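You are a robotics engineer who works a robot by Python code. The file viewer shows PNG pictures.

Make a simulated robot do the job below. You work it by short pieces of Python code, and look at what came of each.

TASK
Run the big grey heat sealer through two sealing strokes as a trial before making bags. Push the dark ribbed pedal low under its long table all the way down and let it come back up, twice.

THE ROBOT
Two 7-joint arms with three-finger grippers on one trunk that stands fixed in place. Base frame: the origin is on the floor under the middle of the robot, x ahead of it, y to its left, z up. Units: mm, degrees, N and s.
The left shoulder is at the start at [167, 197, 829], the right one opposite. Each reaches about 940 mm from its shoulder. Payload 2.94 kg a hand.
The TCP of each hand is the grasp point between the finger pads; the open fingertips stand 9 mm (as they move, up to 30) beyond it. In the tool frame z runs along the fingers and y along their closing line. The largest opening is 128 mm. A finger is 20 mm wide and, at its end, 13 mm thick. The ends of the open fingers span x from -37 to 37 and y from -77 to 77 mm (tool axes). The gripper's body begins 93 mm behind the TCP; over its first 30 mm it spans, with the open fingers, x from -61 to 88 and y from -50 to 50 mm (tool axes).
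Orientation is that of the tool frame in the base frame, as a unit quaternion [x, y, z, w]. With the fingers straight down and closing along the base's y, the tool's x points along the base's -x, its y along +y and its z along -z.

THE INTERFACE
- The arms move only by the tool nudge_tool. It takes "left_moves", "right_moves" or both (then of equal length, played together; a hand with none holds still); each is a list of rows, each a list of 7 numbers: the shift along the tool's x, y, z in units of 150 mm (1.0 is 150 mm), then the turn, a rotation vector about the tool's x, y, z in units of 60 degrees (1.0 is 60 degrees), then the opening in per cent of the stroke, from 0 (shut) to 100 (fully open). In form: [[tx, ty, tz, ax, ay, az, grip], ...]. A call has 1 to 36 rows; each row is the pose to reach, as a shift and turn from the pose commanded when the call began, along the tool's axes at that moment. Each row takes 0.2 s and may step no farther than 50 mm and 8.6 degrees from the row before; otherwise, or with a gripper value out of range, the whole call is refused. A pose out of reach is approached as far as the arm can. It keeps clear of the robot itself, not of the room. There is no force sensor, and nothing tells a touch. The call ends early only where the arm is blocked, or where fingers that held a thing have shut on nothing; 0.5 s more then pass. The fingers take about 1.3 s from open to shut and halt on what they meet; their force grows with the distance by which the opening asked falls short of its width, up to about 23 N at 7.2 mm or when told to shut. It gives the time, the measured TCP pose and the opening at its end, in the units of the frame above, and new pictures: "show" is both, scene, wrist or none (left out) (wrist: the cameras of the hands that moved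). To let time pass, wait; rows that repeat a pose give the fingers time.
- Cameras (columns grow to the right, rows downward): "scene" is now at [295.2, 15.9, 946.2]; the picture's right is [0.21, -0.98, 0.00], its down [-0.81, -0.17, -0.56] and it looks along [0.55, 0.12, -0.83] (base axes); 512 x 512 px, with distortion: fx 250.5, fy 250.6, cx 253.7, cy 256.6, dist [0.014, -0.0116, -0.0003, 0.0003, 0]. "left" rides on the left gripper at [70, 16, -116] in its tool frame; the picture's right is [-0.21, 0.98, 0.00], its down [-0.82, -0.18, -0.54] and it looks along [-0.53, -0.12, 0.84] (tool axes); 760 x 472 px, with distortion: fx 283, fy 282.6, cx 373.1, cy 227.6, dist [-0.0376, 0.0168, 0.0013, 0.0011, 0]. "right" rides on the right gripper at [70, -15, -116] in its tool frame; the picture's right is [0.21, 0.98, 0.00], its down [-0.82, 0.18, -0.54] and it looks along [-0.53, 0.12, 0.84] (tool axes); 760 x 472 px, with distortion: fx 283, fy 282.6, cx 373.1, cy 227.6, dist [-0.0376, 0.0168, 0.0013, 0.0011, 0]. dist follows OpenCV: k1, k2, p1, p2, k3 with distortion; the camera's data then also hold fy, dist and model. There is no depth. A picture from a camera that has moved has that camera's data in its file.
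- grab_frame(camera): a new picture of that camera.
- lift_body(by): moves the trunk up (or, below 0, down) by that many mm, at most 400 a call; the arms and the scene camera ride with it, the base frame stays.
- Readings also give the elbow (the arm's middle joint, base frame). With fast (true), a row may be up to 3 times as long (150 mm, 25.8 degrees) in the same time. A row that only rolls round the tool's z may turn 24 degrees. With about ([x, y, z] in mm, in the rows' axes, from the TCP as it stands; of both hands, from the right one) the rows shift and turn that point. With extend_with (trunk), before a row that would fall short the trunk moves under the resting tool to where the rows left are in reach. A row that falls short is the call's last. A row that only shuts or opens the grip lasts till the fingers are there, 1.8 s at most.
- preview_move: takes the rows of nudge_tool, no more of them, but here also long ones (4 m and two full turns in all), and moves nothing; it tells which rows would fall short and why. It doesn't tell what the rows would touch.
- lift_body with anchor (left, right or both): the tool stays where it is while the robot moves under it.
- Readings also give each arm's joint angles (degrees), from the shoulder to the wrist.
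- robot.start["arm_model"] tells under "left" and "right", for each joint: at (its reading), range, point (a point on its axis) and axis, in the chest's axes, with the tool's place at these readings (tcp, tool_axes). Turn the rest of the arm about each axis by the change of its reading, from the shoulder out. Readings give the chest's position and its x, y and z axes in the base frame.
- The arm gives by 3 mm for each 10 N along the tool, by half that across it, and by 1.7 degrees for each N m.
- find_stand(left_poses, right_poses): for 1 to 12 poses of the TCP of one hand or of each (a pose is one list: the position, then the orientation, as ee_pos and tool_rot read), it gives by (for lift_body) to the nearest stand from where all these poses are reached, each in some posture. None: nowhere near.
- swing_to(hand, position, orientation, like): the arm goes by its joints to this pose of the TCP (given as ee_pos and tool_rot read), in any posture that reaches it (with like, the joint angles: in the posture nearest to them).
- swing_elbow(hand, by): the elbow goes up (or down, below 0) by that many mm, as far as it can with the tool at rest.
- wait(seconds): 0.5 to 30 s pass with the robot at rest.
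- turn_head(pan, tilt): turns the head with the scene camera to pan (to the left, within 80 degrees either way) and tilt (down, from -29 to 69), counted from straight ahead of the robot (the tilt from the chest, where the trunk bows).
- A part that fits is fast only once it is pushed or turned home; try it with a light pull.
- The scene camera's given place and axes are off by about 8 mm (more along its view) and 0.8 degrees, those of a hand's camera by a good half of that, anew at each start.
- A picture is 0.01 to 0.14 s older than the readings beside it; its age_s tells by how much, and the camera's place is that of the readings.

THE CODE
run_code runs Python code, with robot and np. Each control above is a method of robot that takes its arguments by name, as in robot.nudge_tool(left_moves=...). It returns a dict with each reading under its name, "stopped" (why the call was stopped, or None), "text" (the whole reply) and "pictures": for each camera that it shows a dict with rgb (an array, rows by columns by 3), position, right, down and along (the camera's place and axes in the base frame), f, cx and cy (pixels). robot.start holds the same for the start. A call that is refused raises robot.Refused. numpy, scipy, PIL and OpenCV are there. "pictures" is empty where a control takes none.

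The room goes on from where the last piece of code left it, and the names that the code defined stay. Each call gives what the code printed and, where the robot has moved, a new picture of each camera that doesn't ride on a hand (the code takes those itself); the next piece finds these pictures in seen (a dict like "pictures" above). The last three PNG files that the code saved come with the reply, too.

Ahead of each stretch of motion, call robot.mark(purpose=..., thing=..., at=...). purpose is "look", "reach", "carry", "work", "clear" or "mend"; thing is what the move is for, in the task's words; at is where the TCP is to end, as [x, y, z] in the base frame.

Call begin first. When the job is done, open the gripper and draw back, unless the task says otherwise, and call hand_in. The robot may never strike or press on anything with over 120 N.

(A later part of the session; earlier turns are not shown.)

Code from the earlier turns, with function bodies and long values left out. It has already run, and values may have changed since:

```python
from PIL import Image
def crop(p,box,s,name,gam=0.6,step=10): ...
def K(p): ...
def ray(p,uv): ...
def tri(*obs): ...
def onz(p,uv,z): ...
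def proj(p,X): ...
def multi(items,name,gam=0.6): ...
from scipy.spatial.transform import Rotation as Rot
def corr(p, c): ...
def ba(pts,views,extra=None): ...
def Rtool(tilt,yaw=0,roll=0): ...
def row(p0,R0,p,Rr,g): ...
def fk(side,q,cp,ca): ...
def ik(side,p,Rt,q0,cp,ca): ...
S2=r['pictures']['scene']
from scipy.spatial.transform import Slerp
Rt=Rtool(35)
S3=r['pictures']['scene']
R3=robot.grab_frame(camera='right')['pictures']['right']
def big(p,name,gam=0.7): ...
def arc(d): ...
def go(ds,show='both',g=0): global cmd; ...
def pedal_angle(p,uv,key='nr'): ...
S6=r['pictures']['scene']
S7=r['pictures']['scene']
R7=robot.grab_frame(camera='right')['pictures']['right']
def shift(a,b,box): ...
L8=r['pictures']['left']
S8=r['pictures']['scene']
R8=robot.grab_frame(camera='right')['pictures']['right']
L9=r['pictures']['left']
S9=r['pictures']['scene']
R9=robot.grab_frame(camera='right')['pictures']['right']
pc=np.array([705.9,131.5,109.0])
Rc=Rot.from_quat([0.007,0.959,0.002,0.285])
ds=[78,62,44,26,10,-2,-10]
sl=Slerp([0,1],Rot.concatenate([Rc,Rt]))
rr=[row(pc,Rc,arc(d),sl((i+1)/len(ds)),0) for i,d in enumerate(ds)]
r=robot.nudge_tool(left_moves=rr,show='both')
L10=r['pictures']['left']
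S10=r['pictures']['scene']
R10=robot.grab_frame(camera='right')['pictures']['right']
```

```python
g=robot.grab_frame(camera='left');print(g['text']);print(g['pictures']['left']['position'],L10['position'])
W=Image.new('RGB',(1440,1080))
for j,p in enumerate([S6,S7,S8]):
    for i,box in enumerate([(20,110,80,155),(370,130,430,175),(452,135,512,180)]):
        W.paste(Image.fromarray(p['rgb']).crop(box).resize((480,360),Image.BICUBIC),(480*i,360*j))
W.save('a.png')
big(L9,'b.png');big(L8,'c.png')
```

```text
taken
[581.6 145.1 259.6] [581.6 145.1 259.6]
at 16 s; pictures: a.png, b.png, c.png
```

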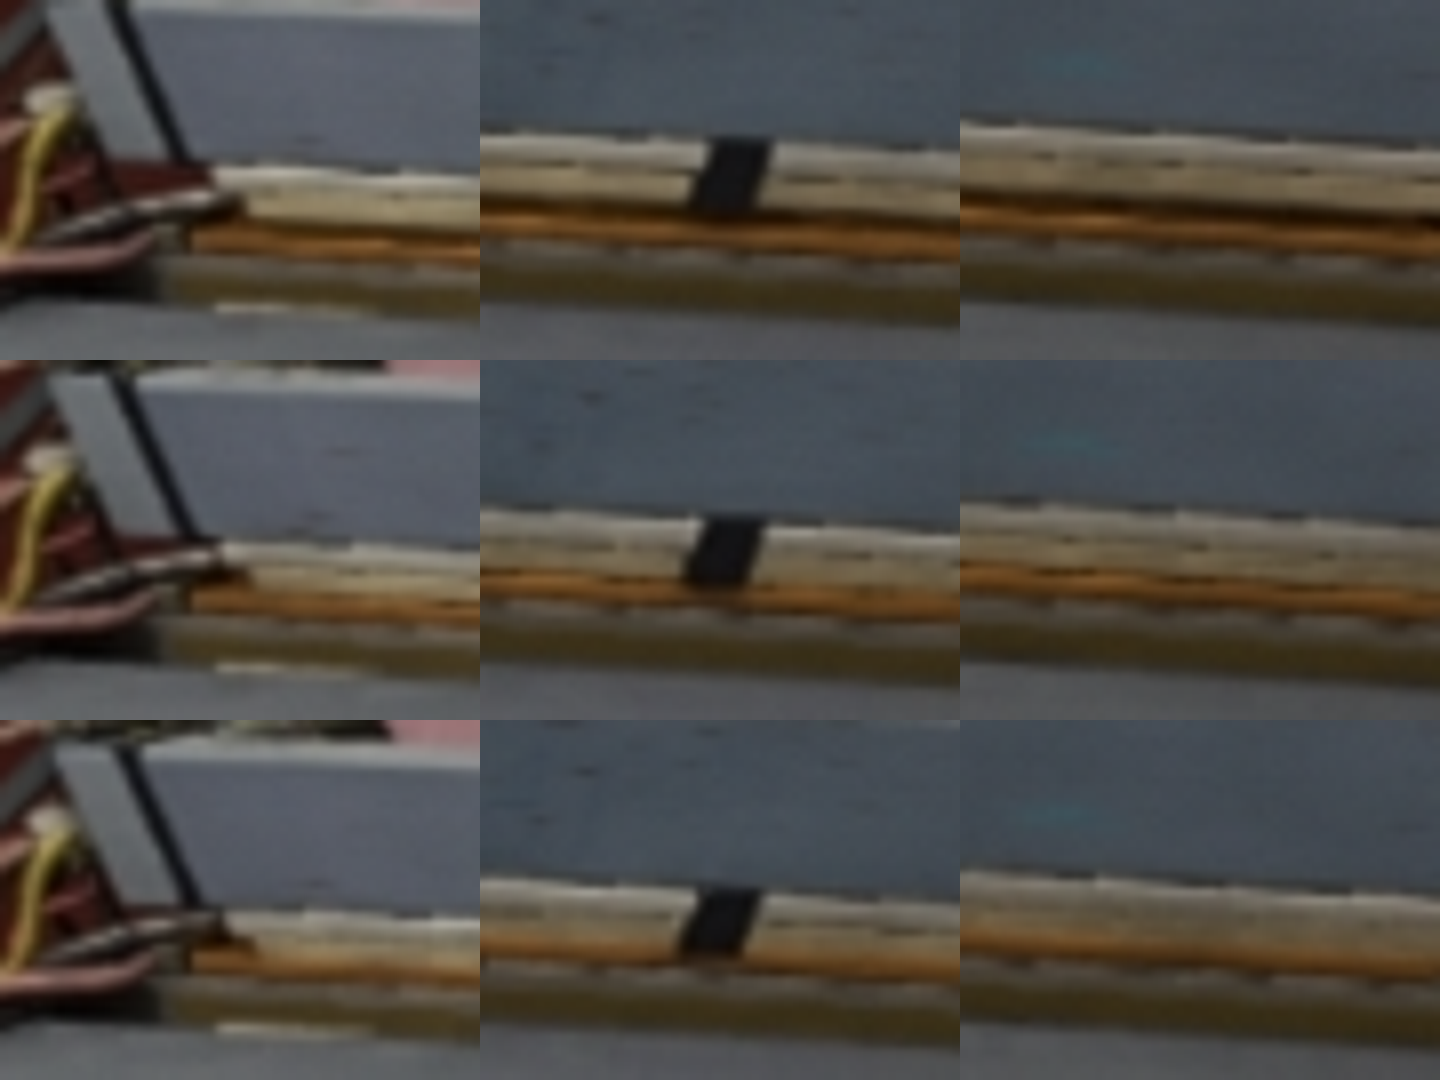

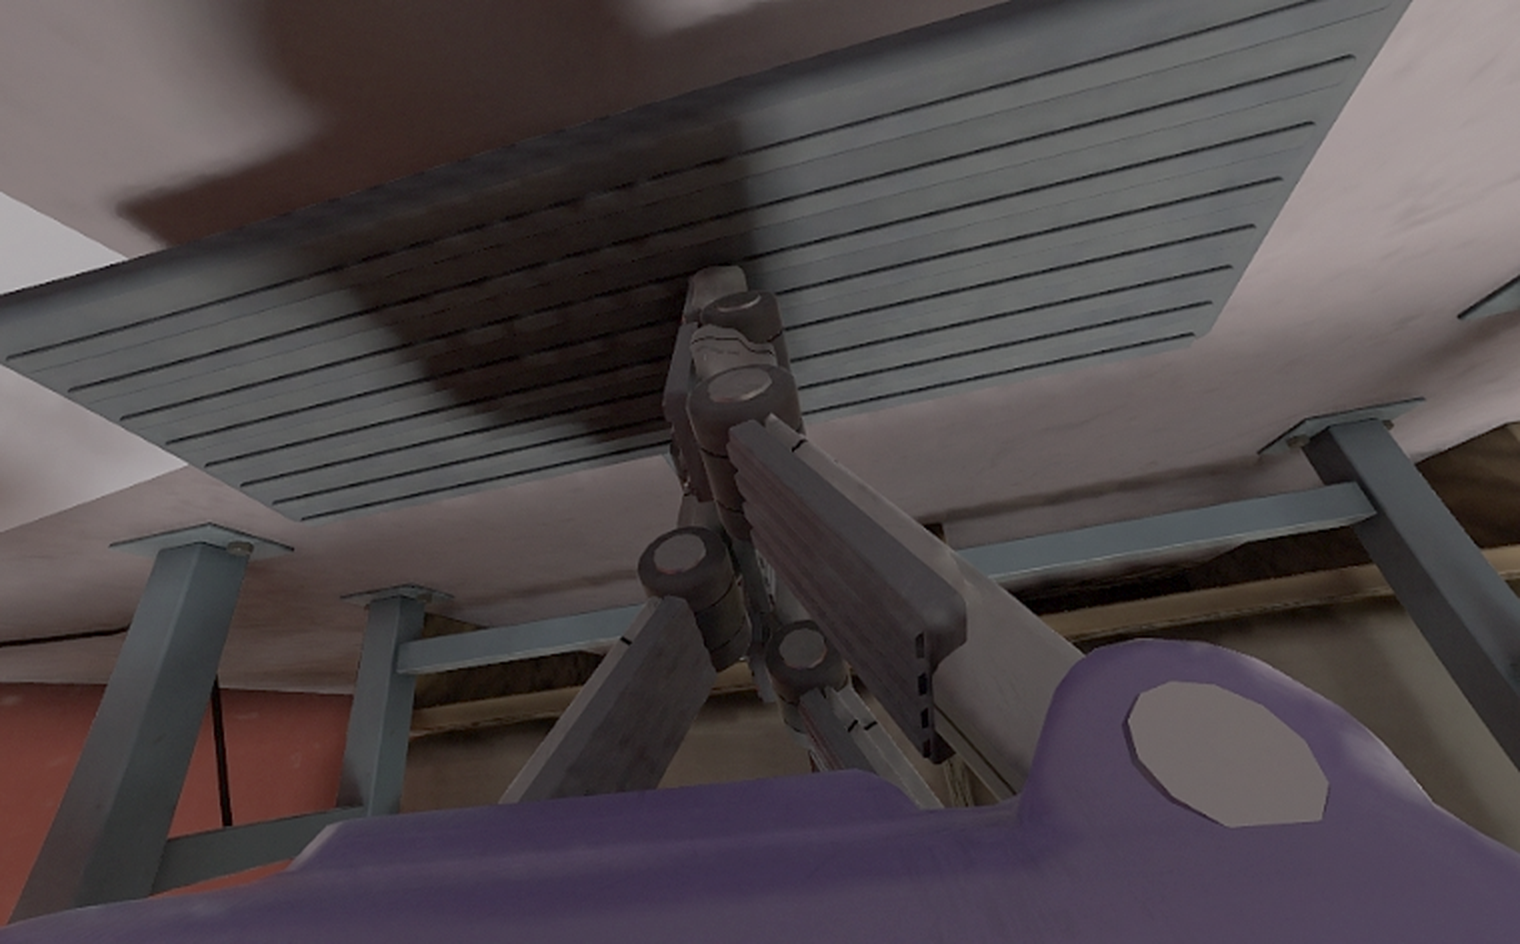

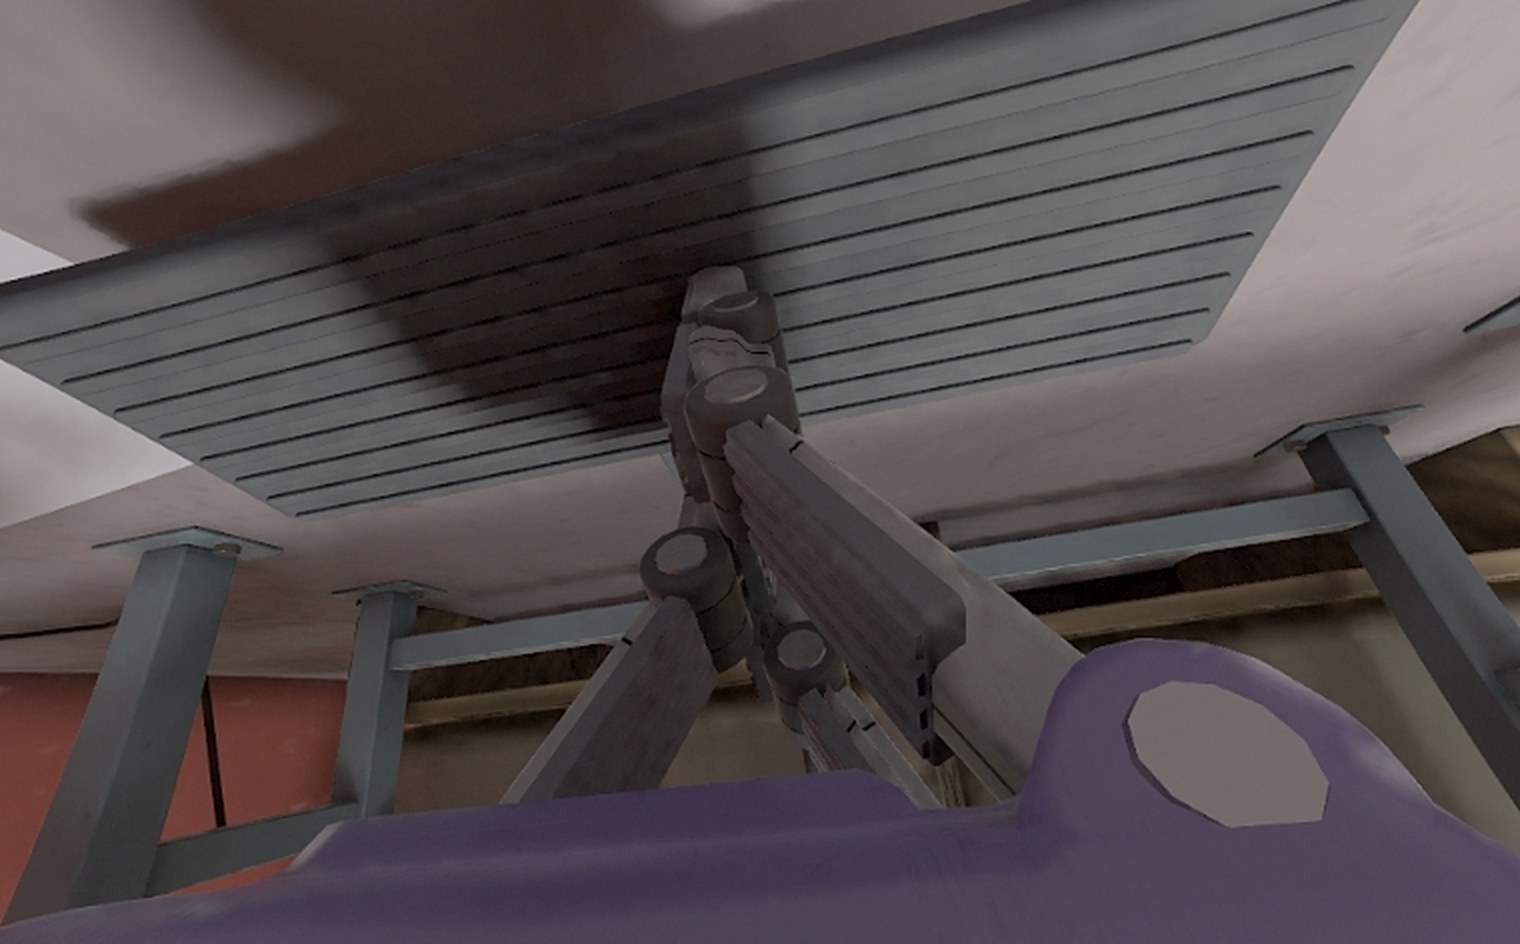

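```python
cmd=arc(-10)-np.array([0,0,2.])
robot.mark(purpose='work',thing='dark ribbed pedal',at=[float(v) for v in arc(89)])
r=go([-1,9,21,34,47,59,70,80,88,95,100,104,107])
L11=r['pictures']['left'];S11=r['pictures']['scene'];R11=robot.grab_frame(camera='right')['pictures']['right']
print(r['text'])
print('rod',shift(S8,S11,(245,55,265,85)),'bg',shift(S8,S11,(185,60,225,100)),'pedal',shift(R8,R11,(394,140,440,165)),'hinge',shift(R8,R11,(375,305,405,340)))
big(L11,'a.png');crop(R11,(370,125,560,345),5,'b.png');crop(S11,(200,35,330,175),7,'c.png',0.8)
```

```text
stopped None t 19.2 cmd [705.8 130.   91.2] meas [703.8, 130.5, 110.3] err [-2.   0.5 19.1] [0.005, 0.959, 0.005, 0.284] 0.2 [148.9, -0.3, 809.6]
time: 19.2
left_ee_pos: [703.8, 130.5, 110.3]
left_tool_rot: [0.005, 0.959, 0.005, 0.284]
left_width: 0.2
left_joint angles: [62.6, 28.9, -34.4, 66.4, 1.6, -43.5, 51.1]
left_elbow: [322.4, 292.7, 461.1]
right_ee_pos: [585.0, -112.3, 463.9]
right_tool_rot: [0.001, 1.0, 0.0, 0.002]
right_width: 128.1
right_joint angles: [92.3, 63.5, -48.0, 119.1, -108.9, 98.0, -108.6]
right_elbow: [453.4, -419.7, 663.4]
left joints allow a turn about the tool's z of: [150.0, -90.0]
trunk travel left (down, up): [-6.0, 541.0]
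chest position: [148.9, -0.3, 809.6]
chest axes: [[0.6768, 0.0006, -0.7361], [-0.0001, 1.0, 0.0008], [0.7361, -0.0005, 0.6768]]
head pan, tilt: [10.0, 38.0]
rod (-0.05, 0.36, 0.999) bg (0.06, 0.39, 0.997) pedal (-0.17, -0.06, 0.994) hinge (-0.03, -0.21, 0.993)
at 19 s; pictures: scene, a.png, b.png, c.png
```

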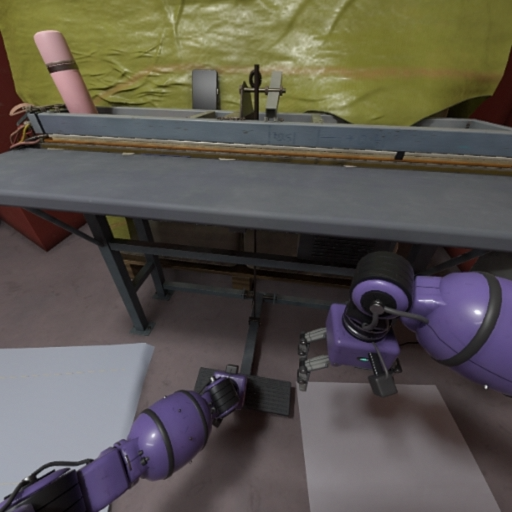

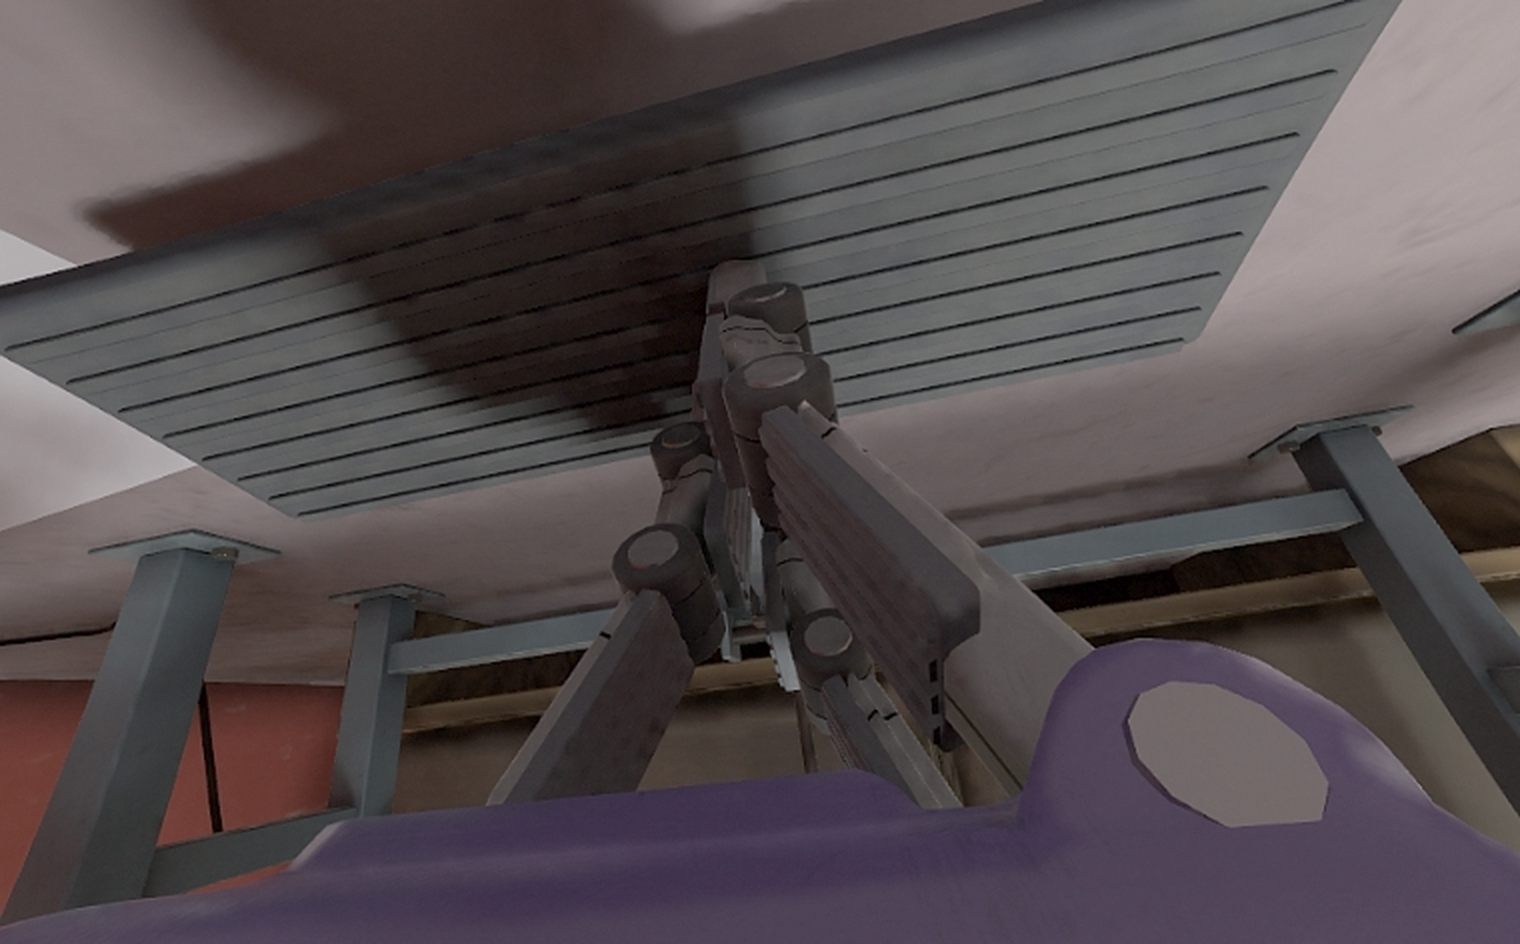

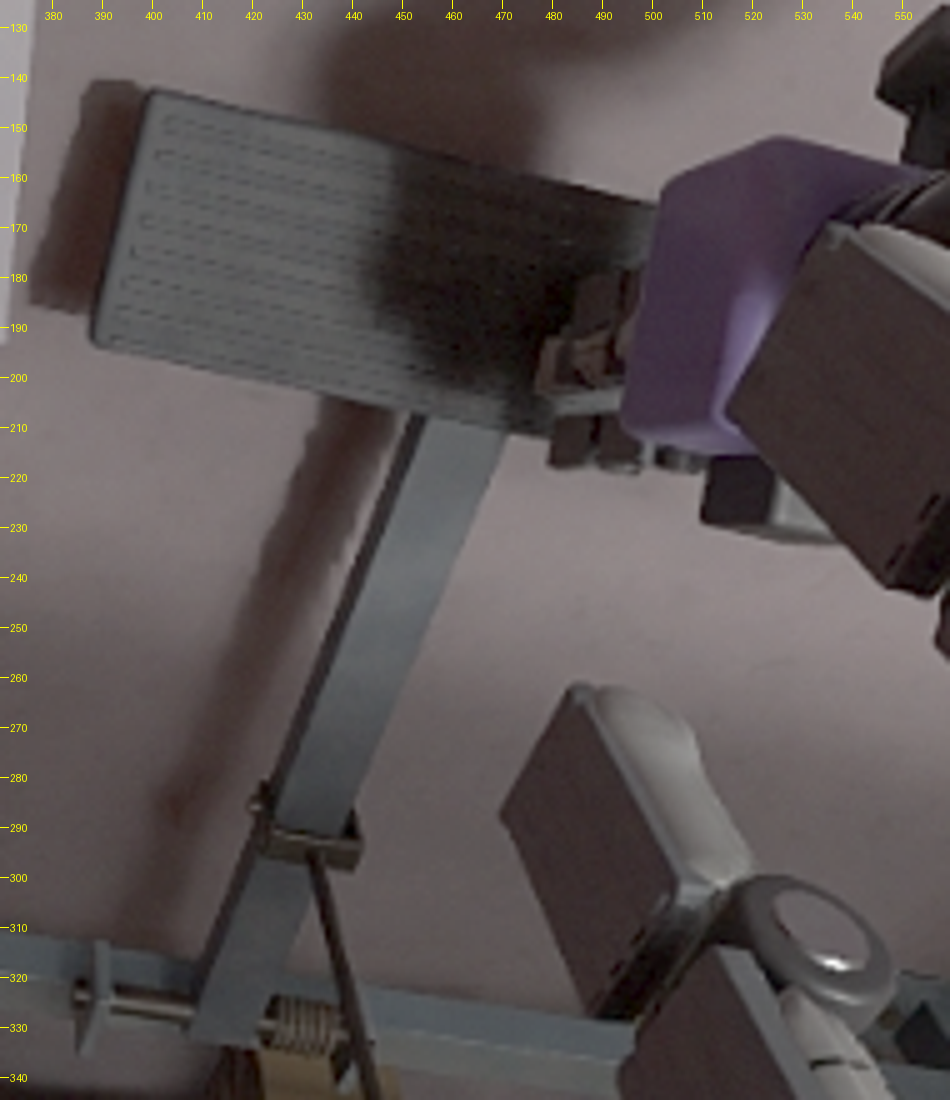

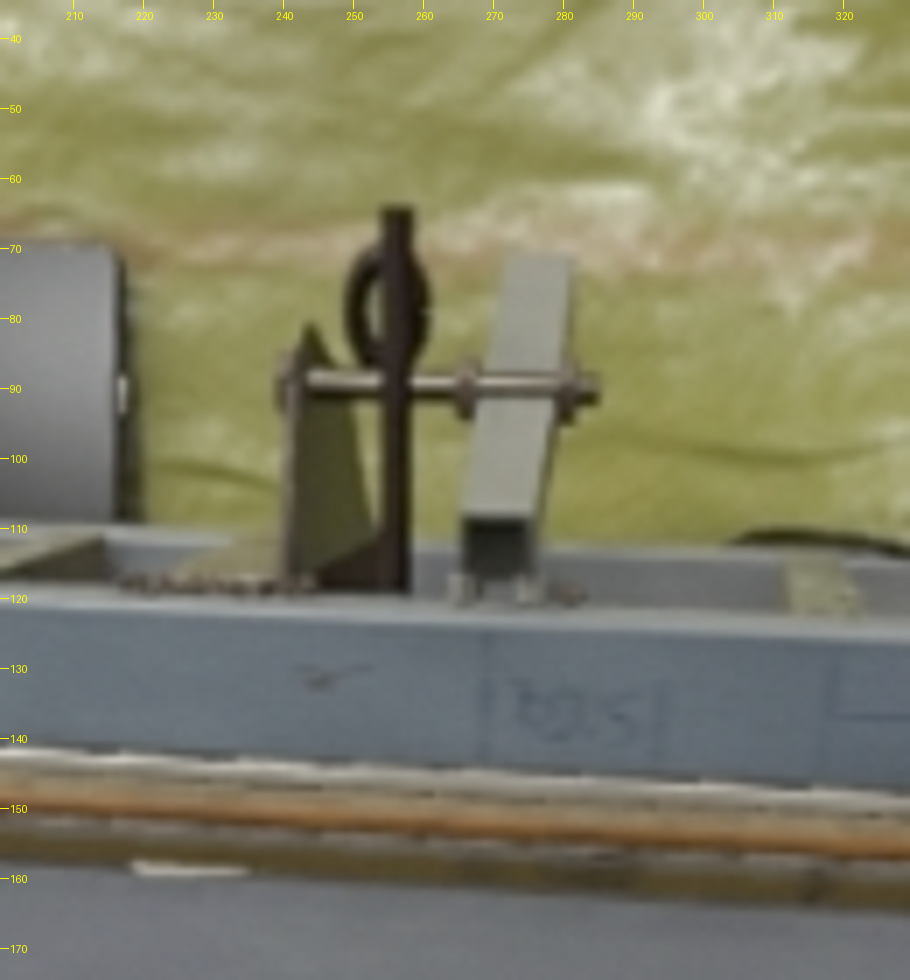

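```python
robot.mark(purpose='work',thing='dark ribbed pedal',at=[float(v) for v in arc(-15)])
r=go([95,78,58,38,18,1,-15],show='none')
end=np.array([560,230,335.]);Re=Rtool(20);sl=Slerp([0,1],Rot.concatenate([Rt,Re]))
N=8;rr=[]
for i in range(1,N+1):
    t=i/N;s_=t*t*(3-2*t)
    p=(1-s_)**2*cmd+2*s_*(1-s_)*np.array([665,155,295.])+s_**2*end
    rr.append(row(cmd,Rt,p,sl(s_),min(100,100*(i-1)/6)))
print(robot.preview_move(left_moves=rr)['text'])
if r['stopped'] is None:
    robot.mark(purpose='clear',thing='dark ribbed pedal',at=[float(v) for v in end])
    r=robot.nudge_tool(left_moves=rr,show='both');print(r['text'])
    S12=r['pictures']['scene'];R12=robot.grab_frame(camera='right')['pictures']['right']
    print('rod',shift(S3,S12,(245,38,265,75)),'bg',shift(S3,S12,(185,55,225,90)),'pedal',shift(R3,R12,(394,155,440,185)),'hinge',shift(R3,R12,(375,305,405,340)))
    big(S12,'a.png',1);big(r['pictures']['left'],'b.png')
```

```text
stopped None t 20.9 cmd [705.2 130.  213.2] meas [705.4, 129.1, 209.9] err [ 0.2 -0.9 -3.3] [0.0, 0.955, 0.001, 0.296] 0.2 [151.5, -0.2, 807.3]
every row is in reach
time: 22.9
left_ee_pos: [561.2, 228.3, 333.5]
left_tool_rot: [-0.002, 0.985, -0.001, 0.174]
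left_width: 128.1
left_joint angles: [42.9, 56.8, -17.4, 125.1, 30.4, -81.7, 49.5]
left_elbow: [241.5, 466.7, 550.9]
right_ee_pos: [587.7, -112.2, 462.4]
right_tool_rot: [0.001, 1.0, -0.001, 0.0]
right_width: 128.1
right_joint angles: [92.3, 63.5, -48.0, 119.1, -108.9, 97.9, -108.6]
right_elbow: [453.4, -419.7, 663.4]
left joints allow a turn about the tool's z of: [260.0, -150.0]
trunk travel left (down, up): [-6.0, 541.0]
chest position: [152.4, 0.5, 808.0]
chest axes: [[0.6737, 0.0001, -0.739], [0.0, 1.0, 0.0001], [0.739, 0.0, 0.6737]]
head pan, tilt: [10.0, 38.0]
rod (0.0, 0.17, 0.998) bg (0.03, 0.09, 0.998) pedal (-2.09, 8.11, 0.573) hinge (-0.01, 0.06, 0.993)
at 23 s; pictures: scene, a.png, b.png
```

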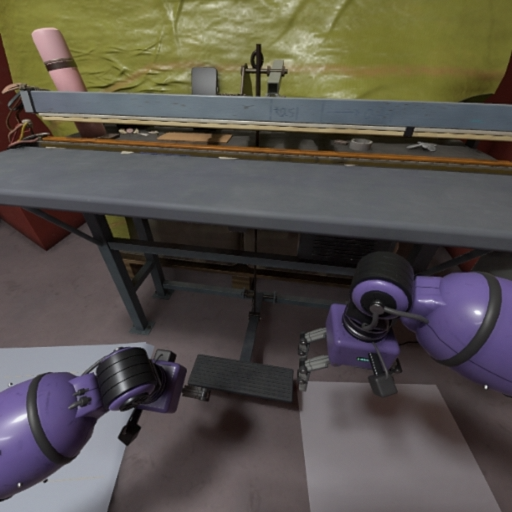

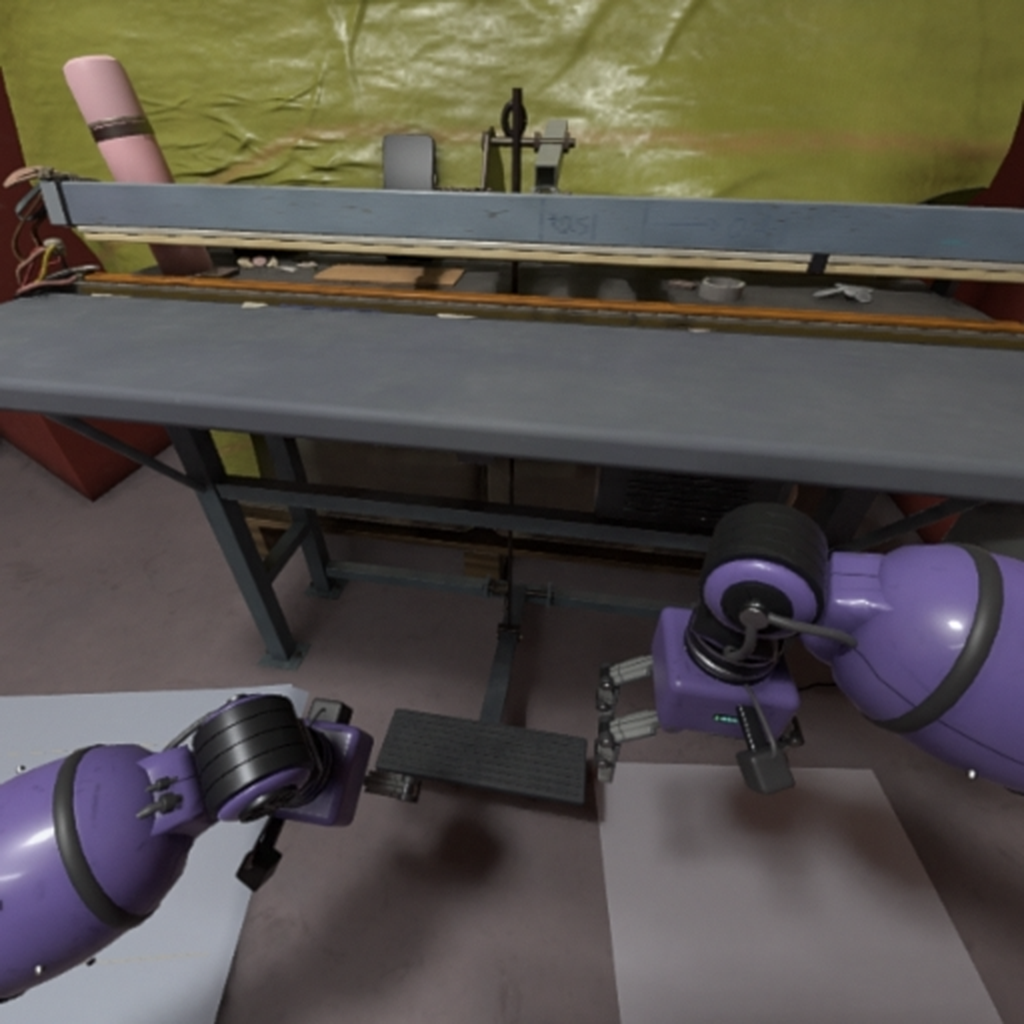

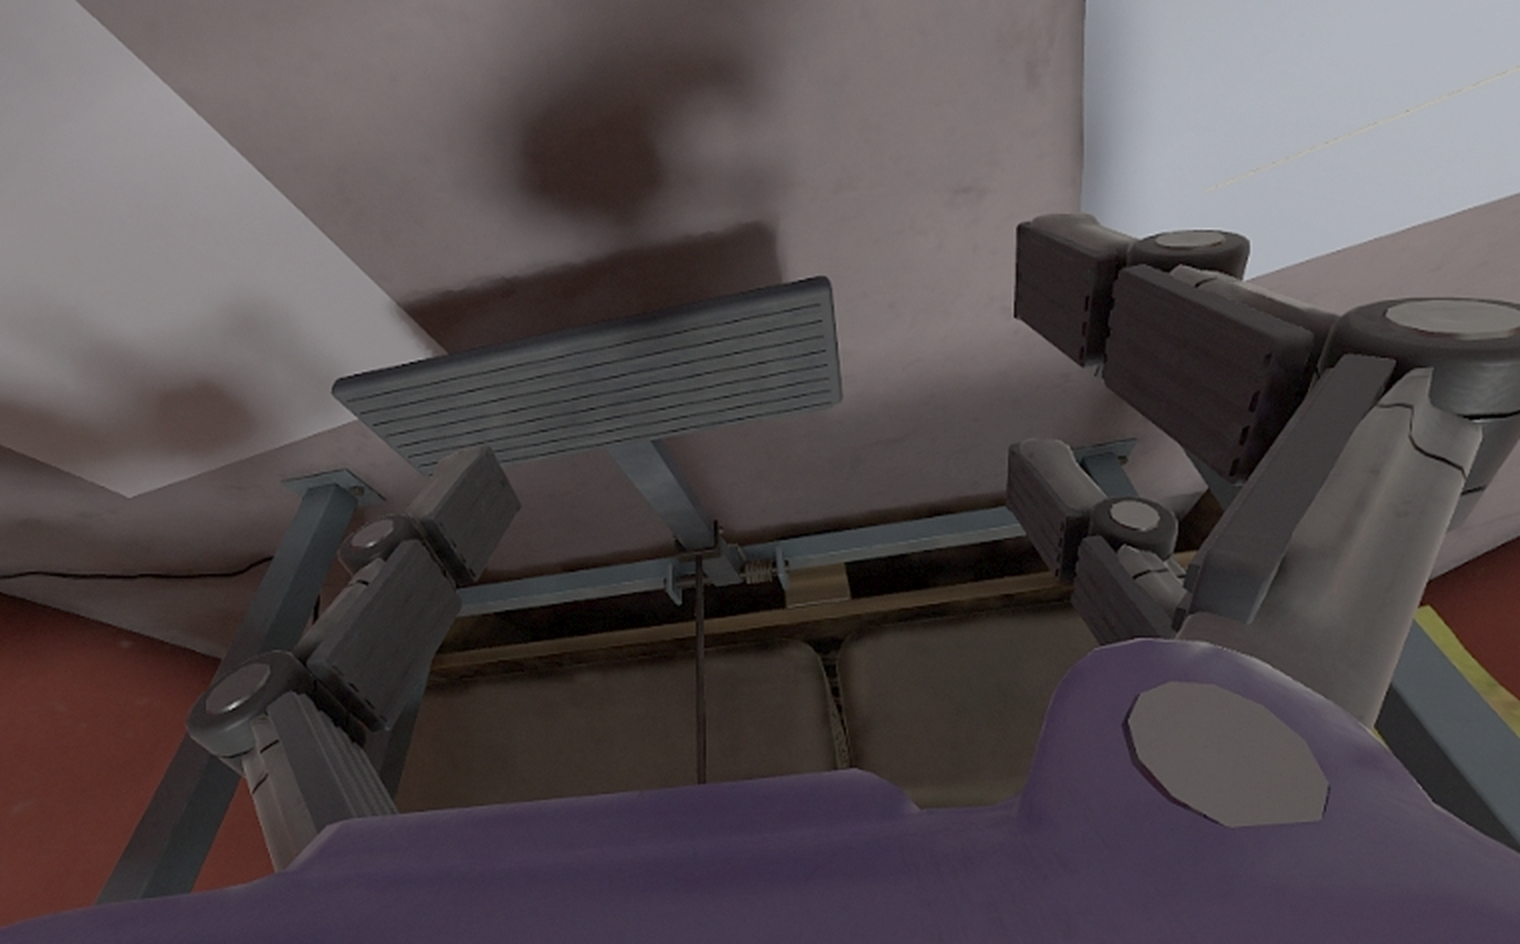

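```python
print('pedal scene',shift(S2,S12,(240,355,300,395)),'foot',shift(S2,S12,(125,300,160,338)))
crop(R3,(375,150,455,235),6,'a.png');crop(R12,(375,150,455,235),6,'b.png')
```

```text
pedal scene (-0.13, 0.1, 0.987) foot (-0.08, -0.01, 0.999)
at 23 s; pictures: a.png, b.png
```

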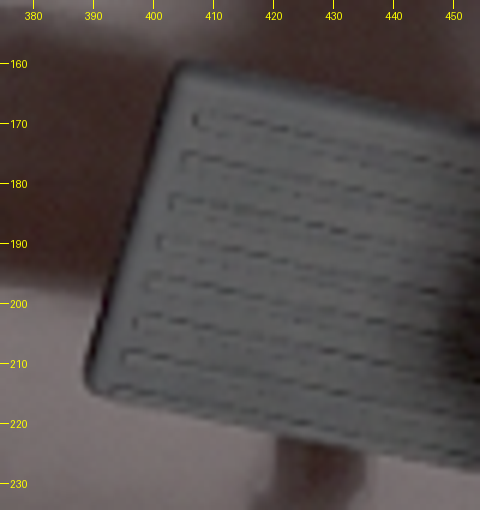

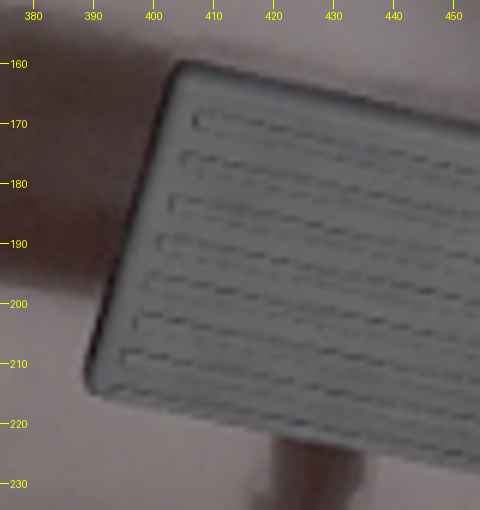

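Request:
hand_in()

```text
Handed in.
```

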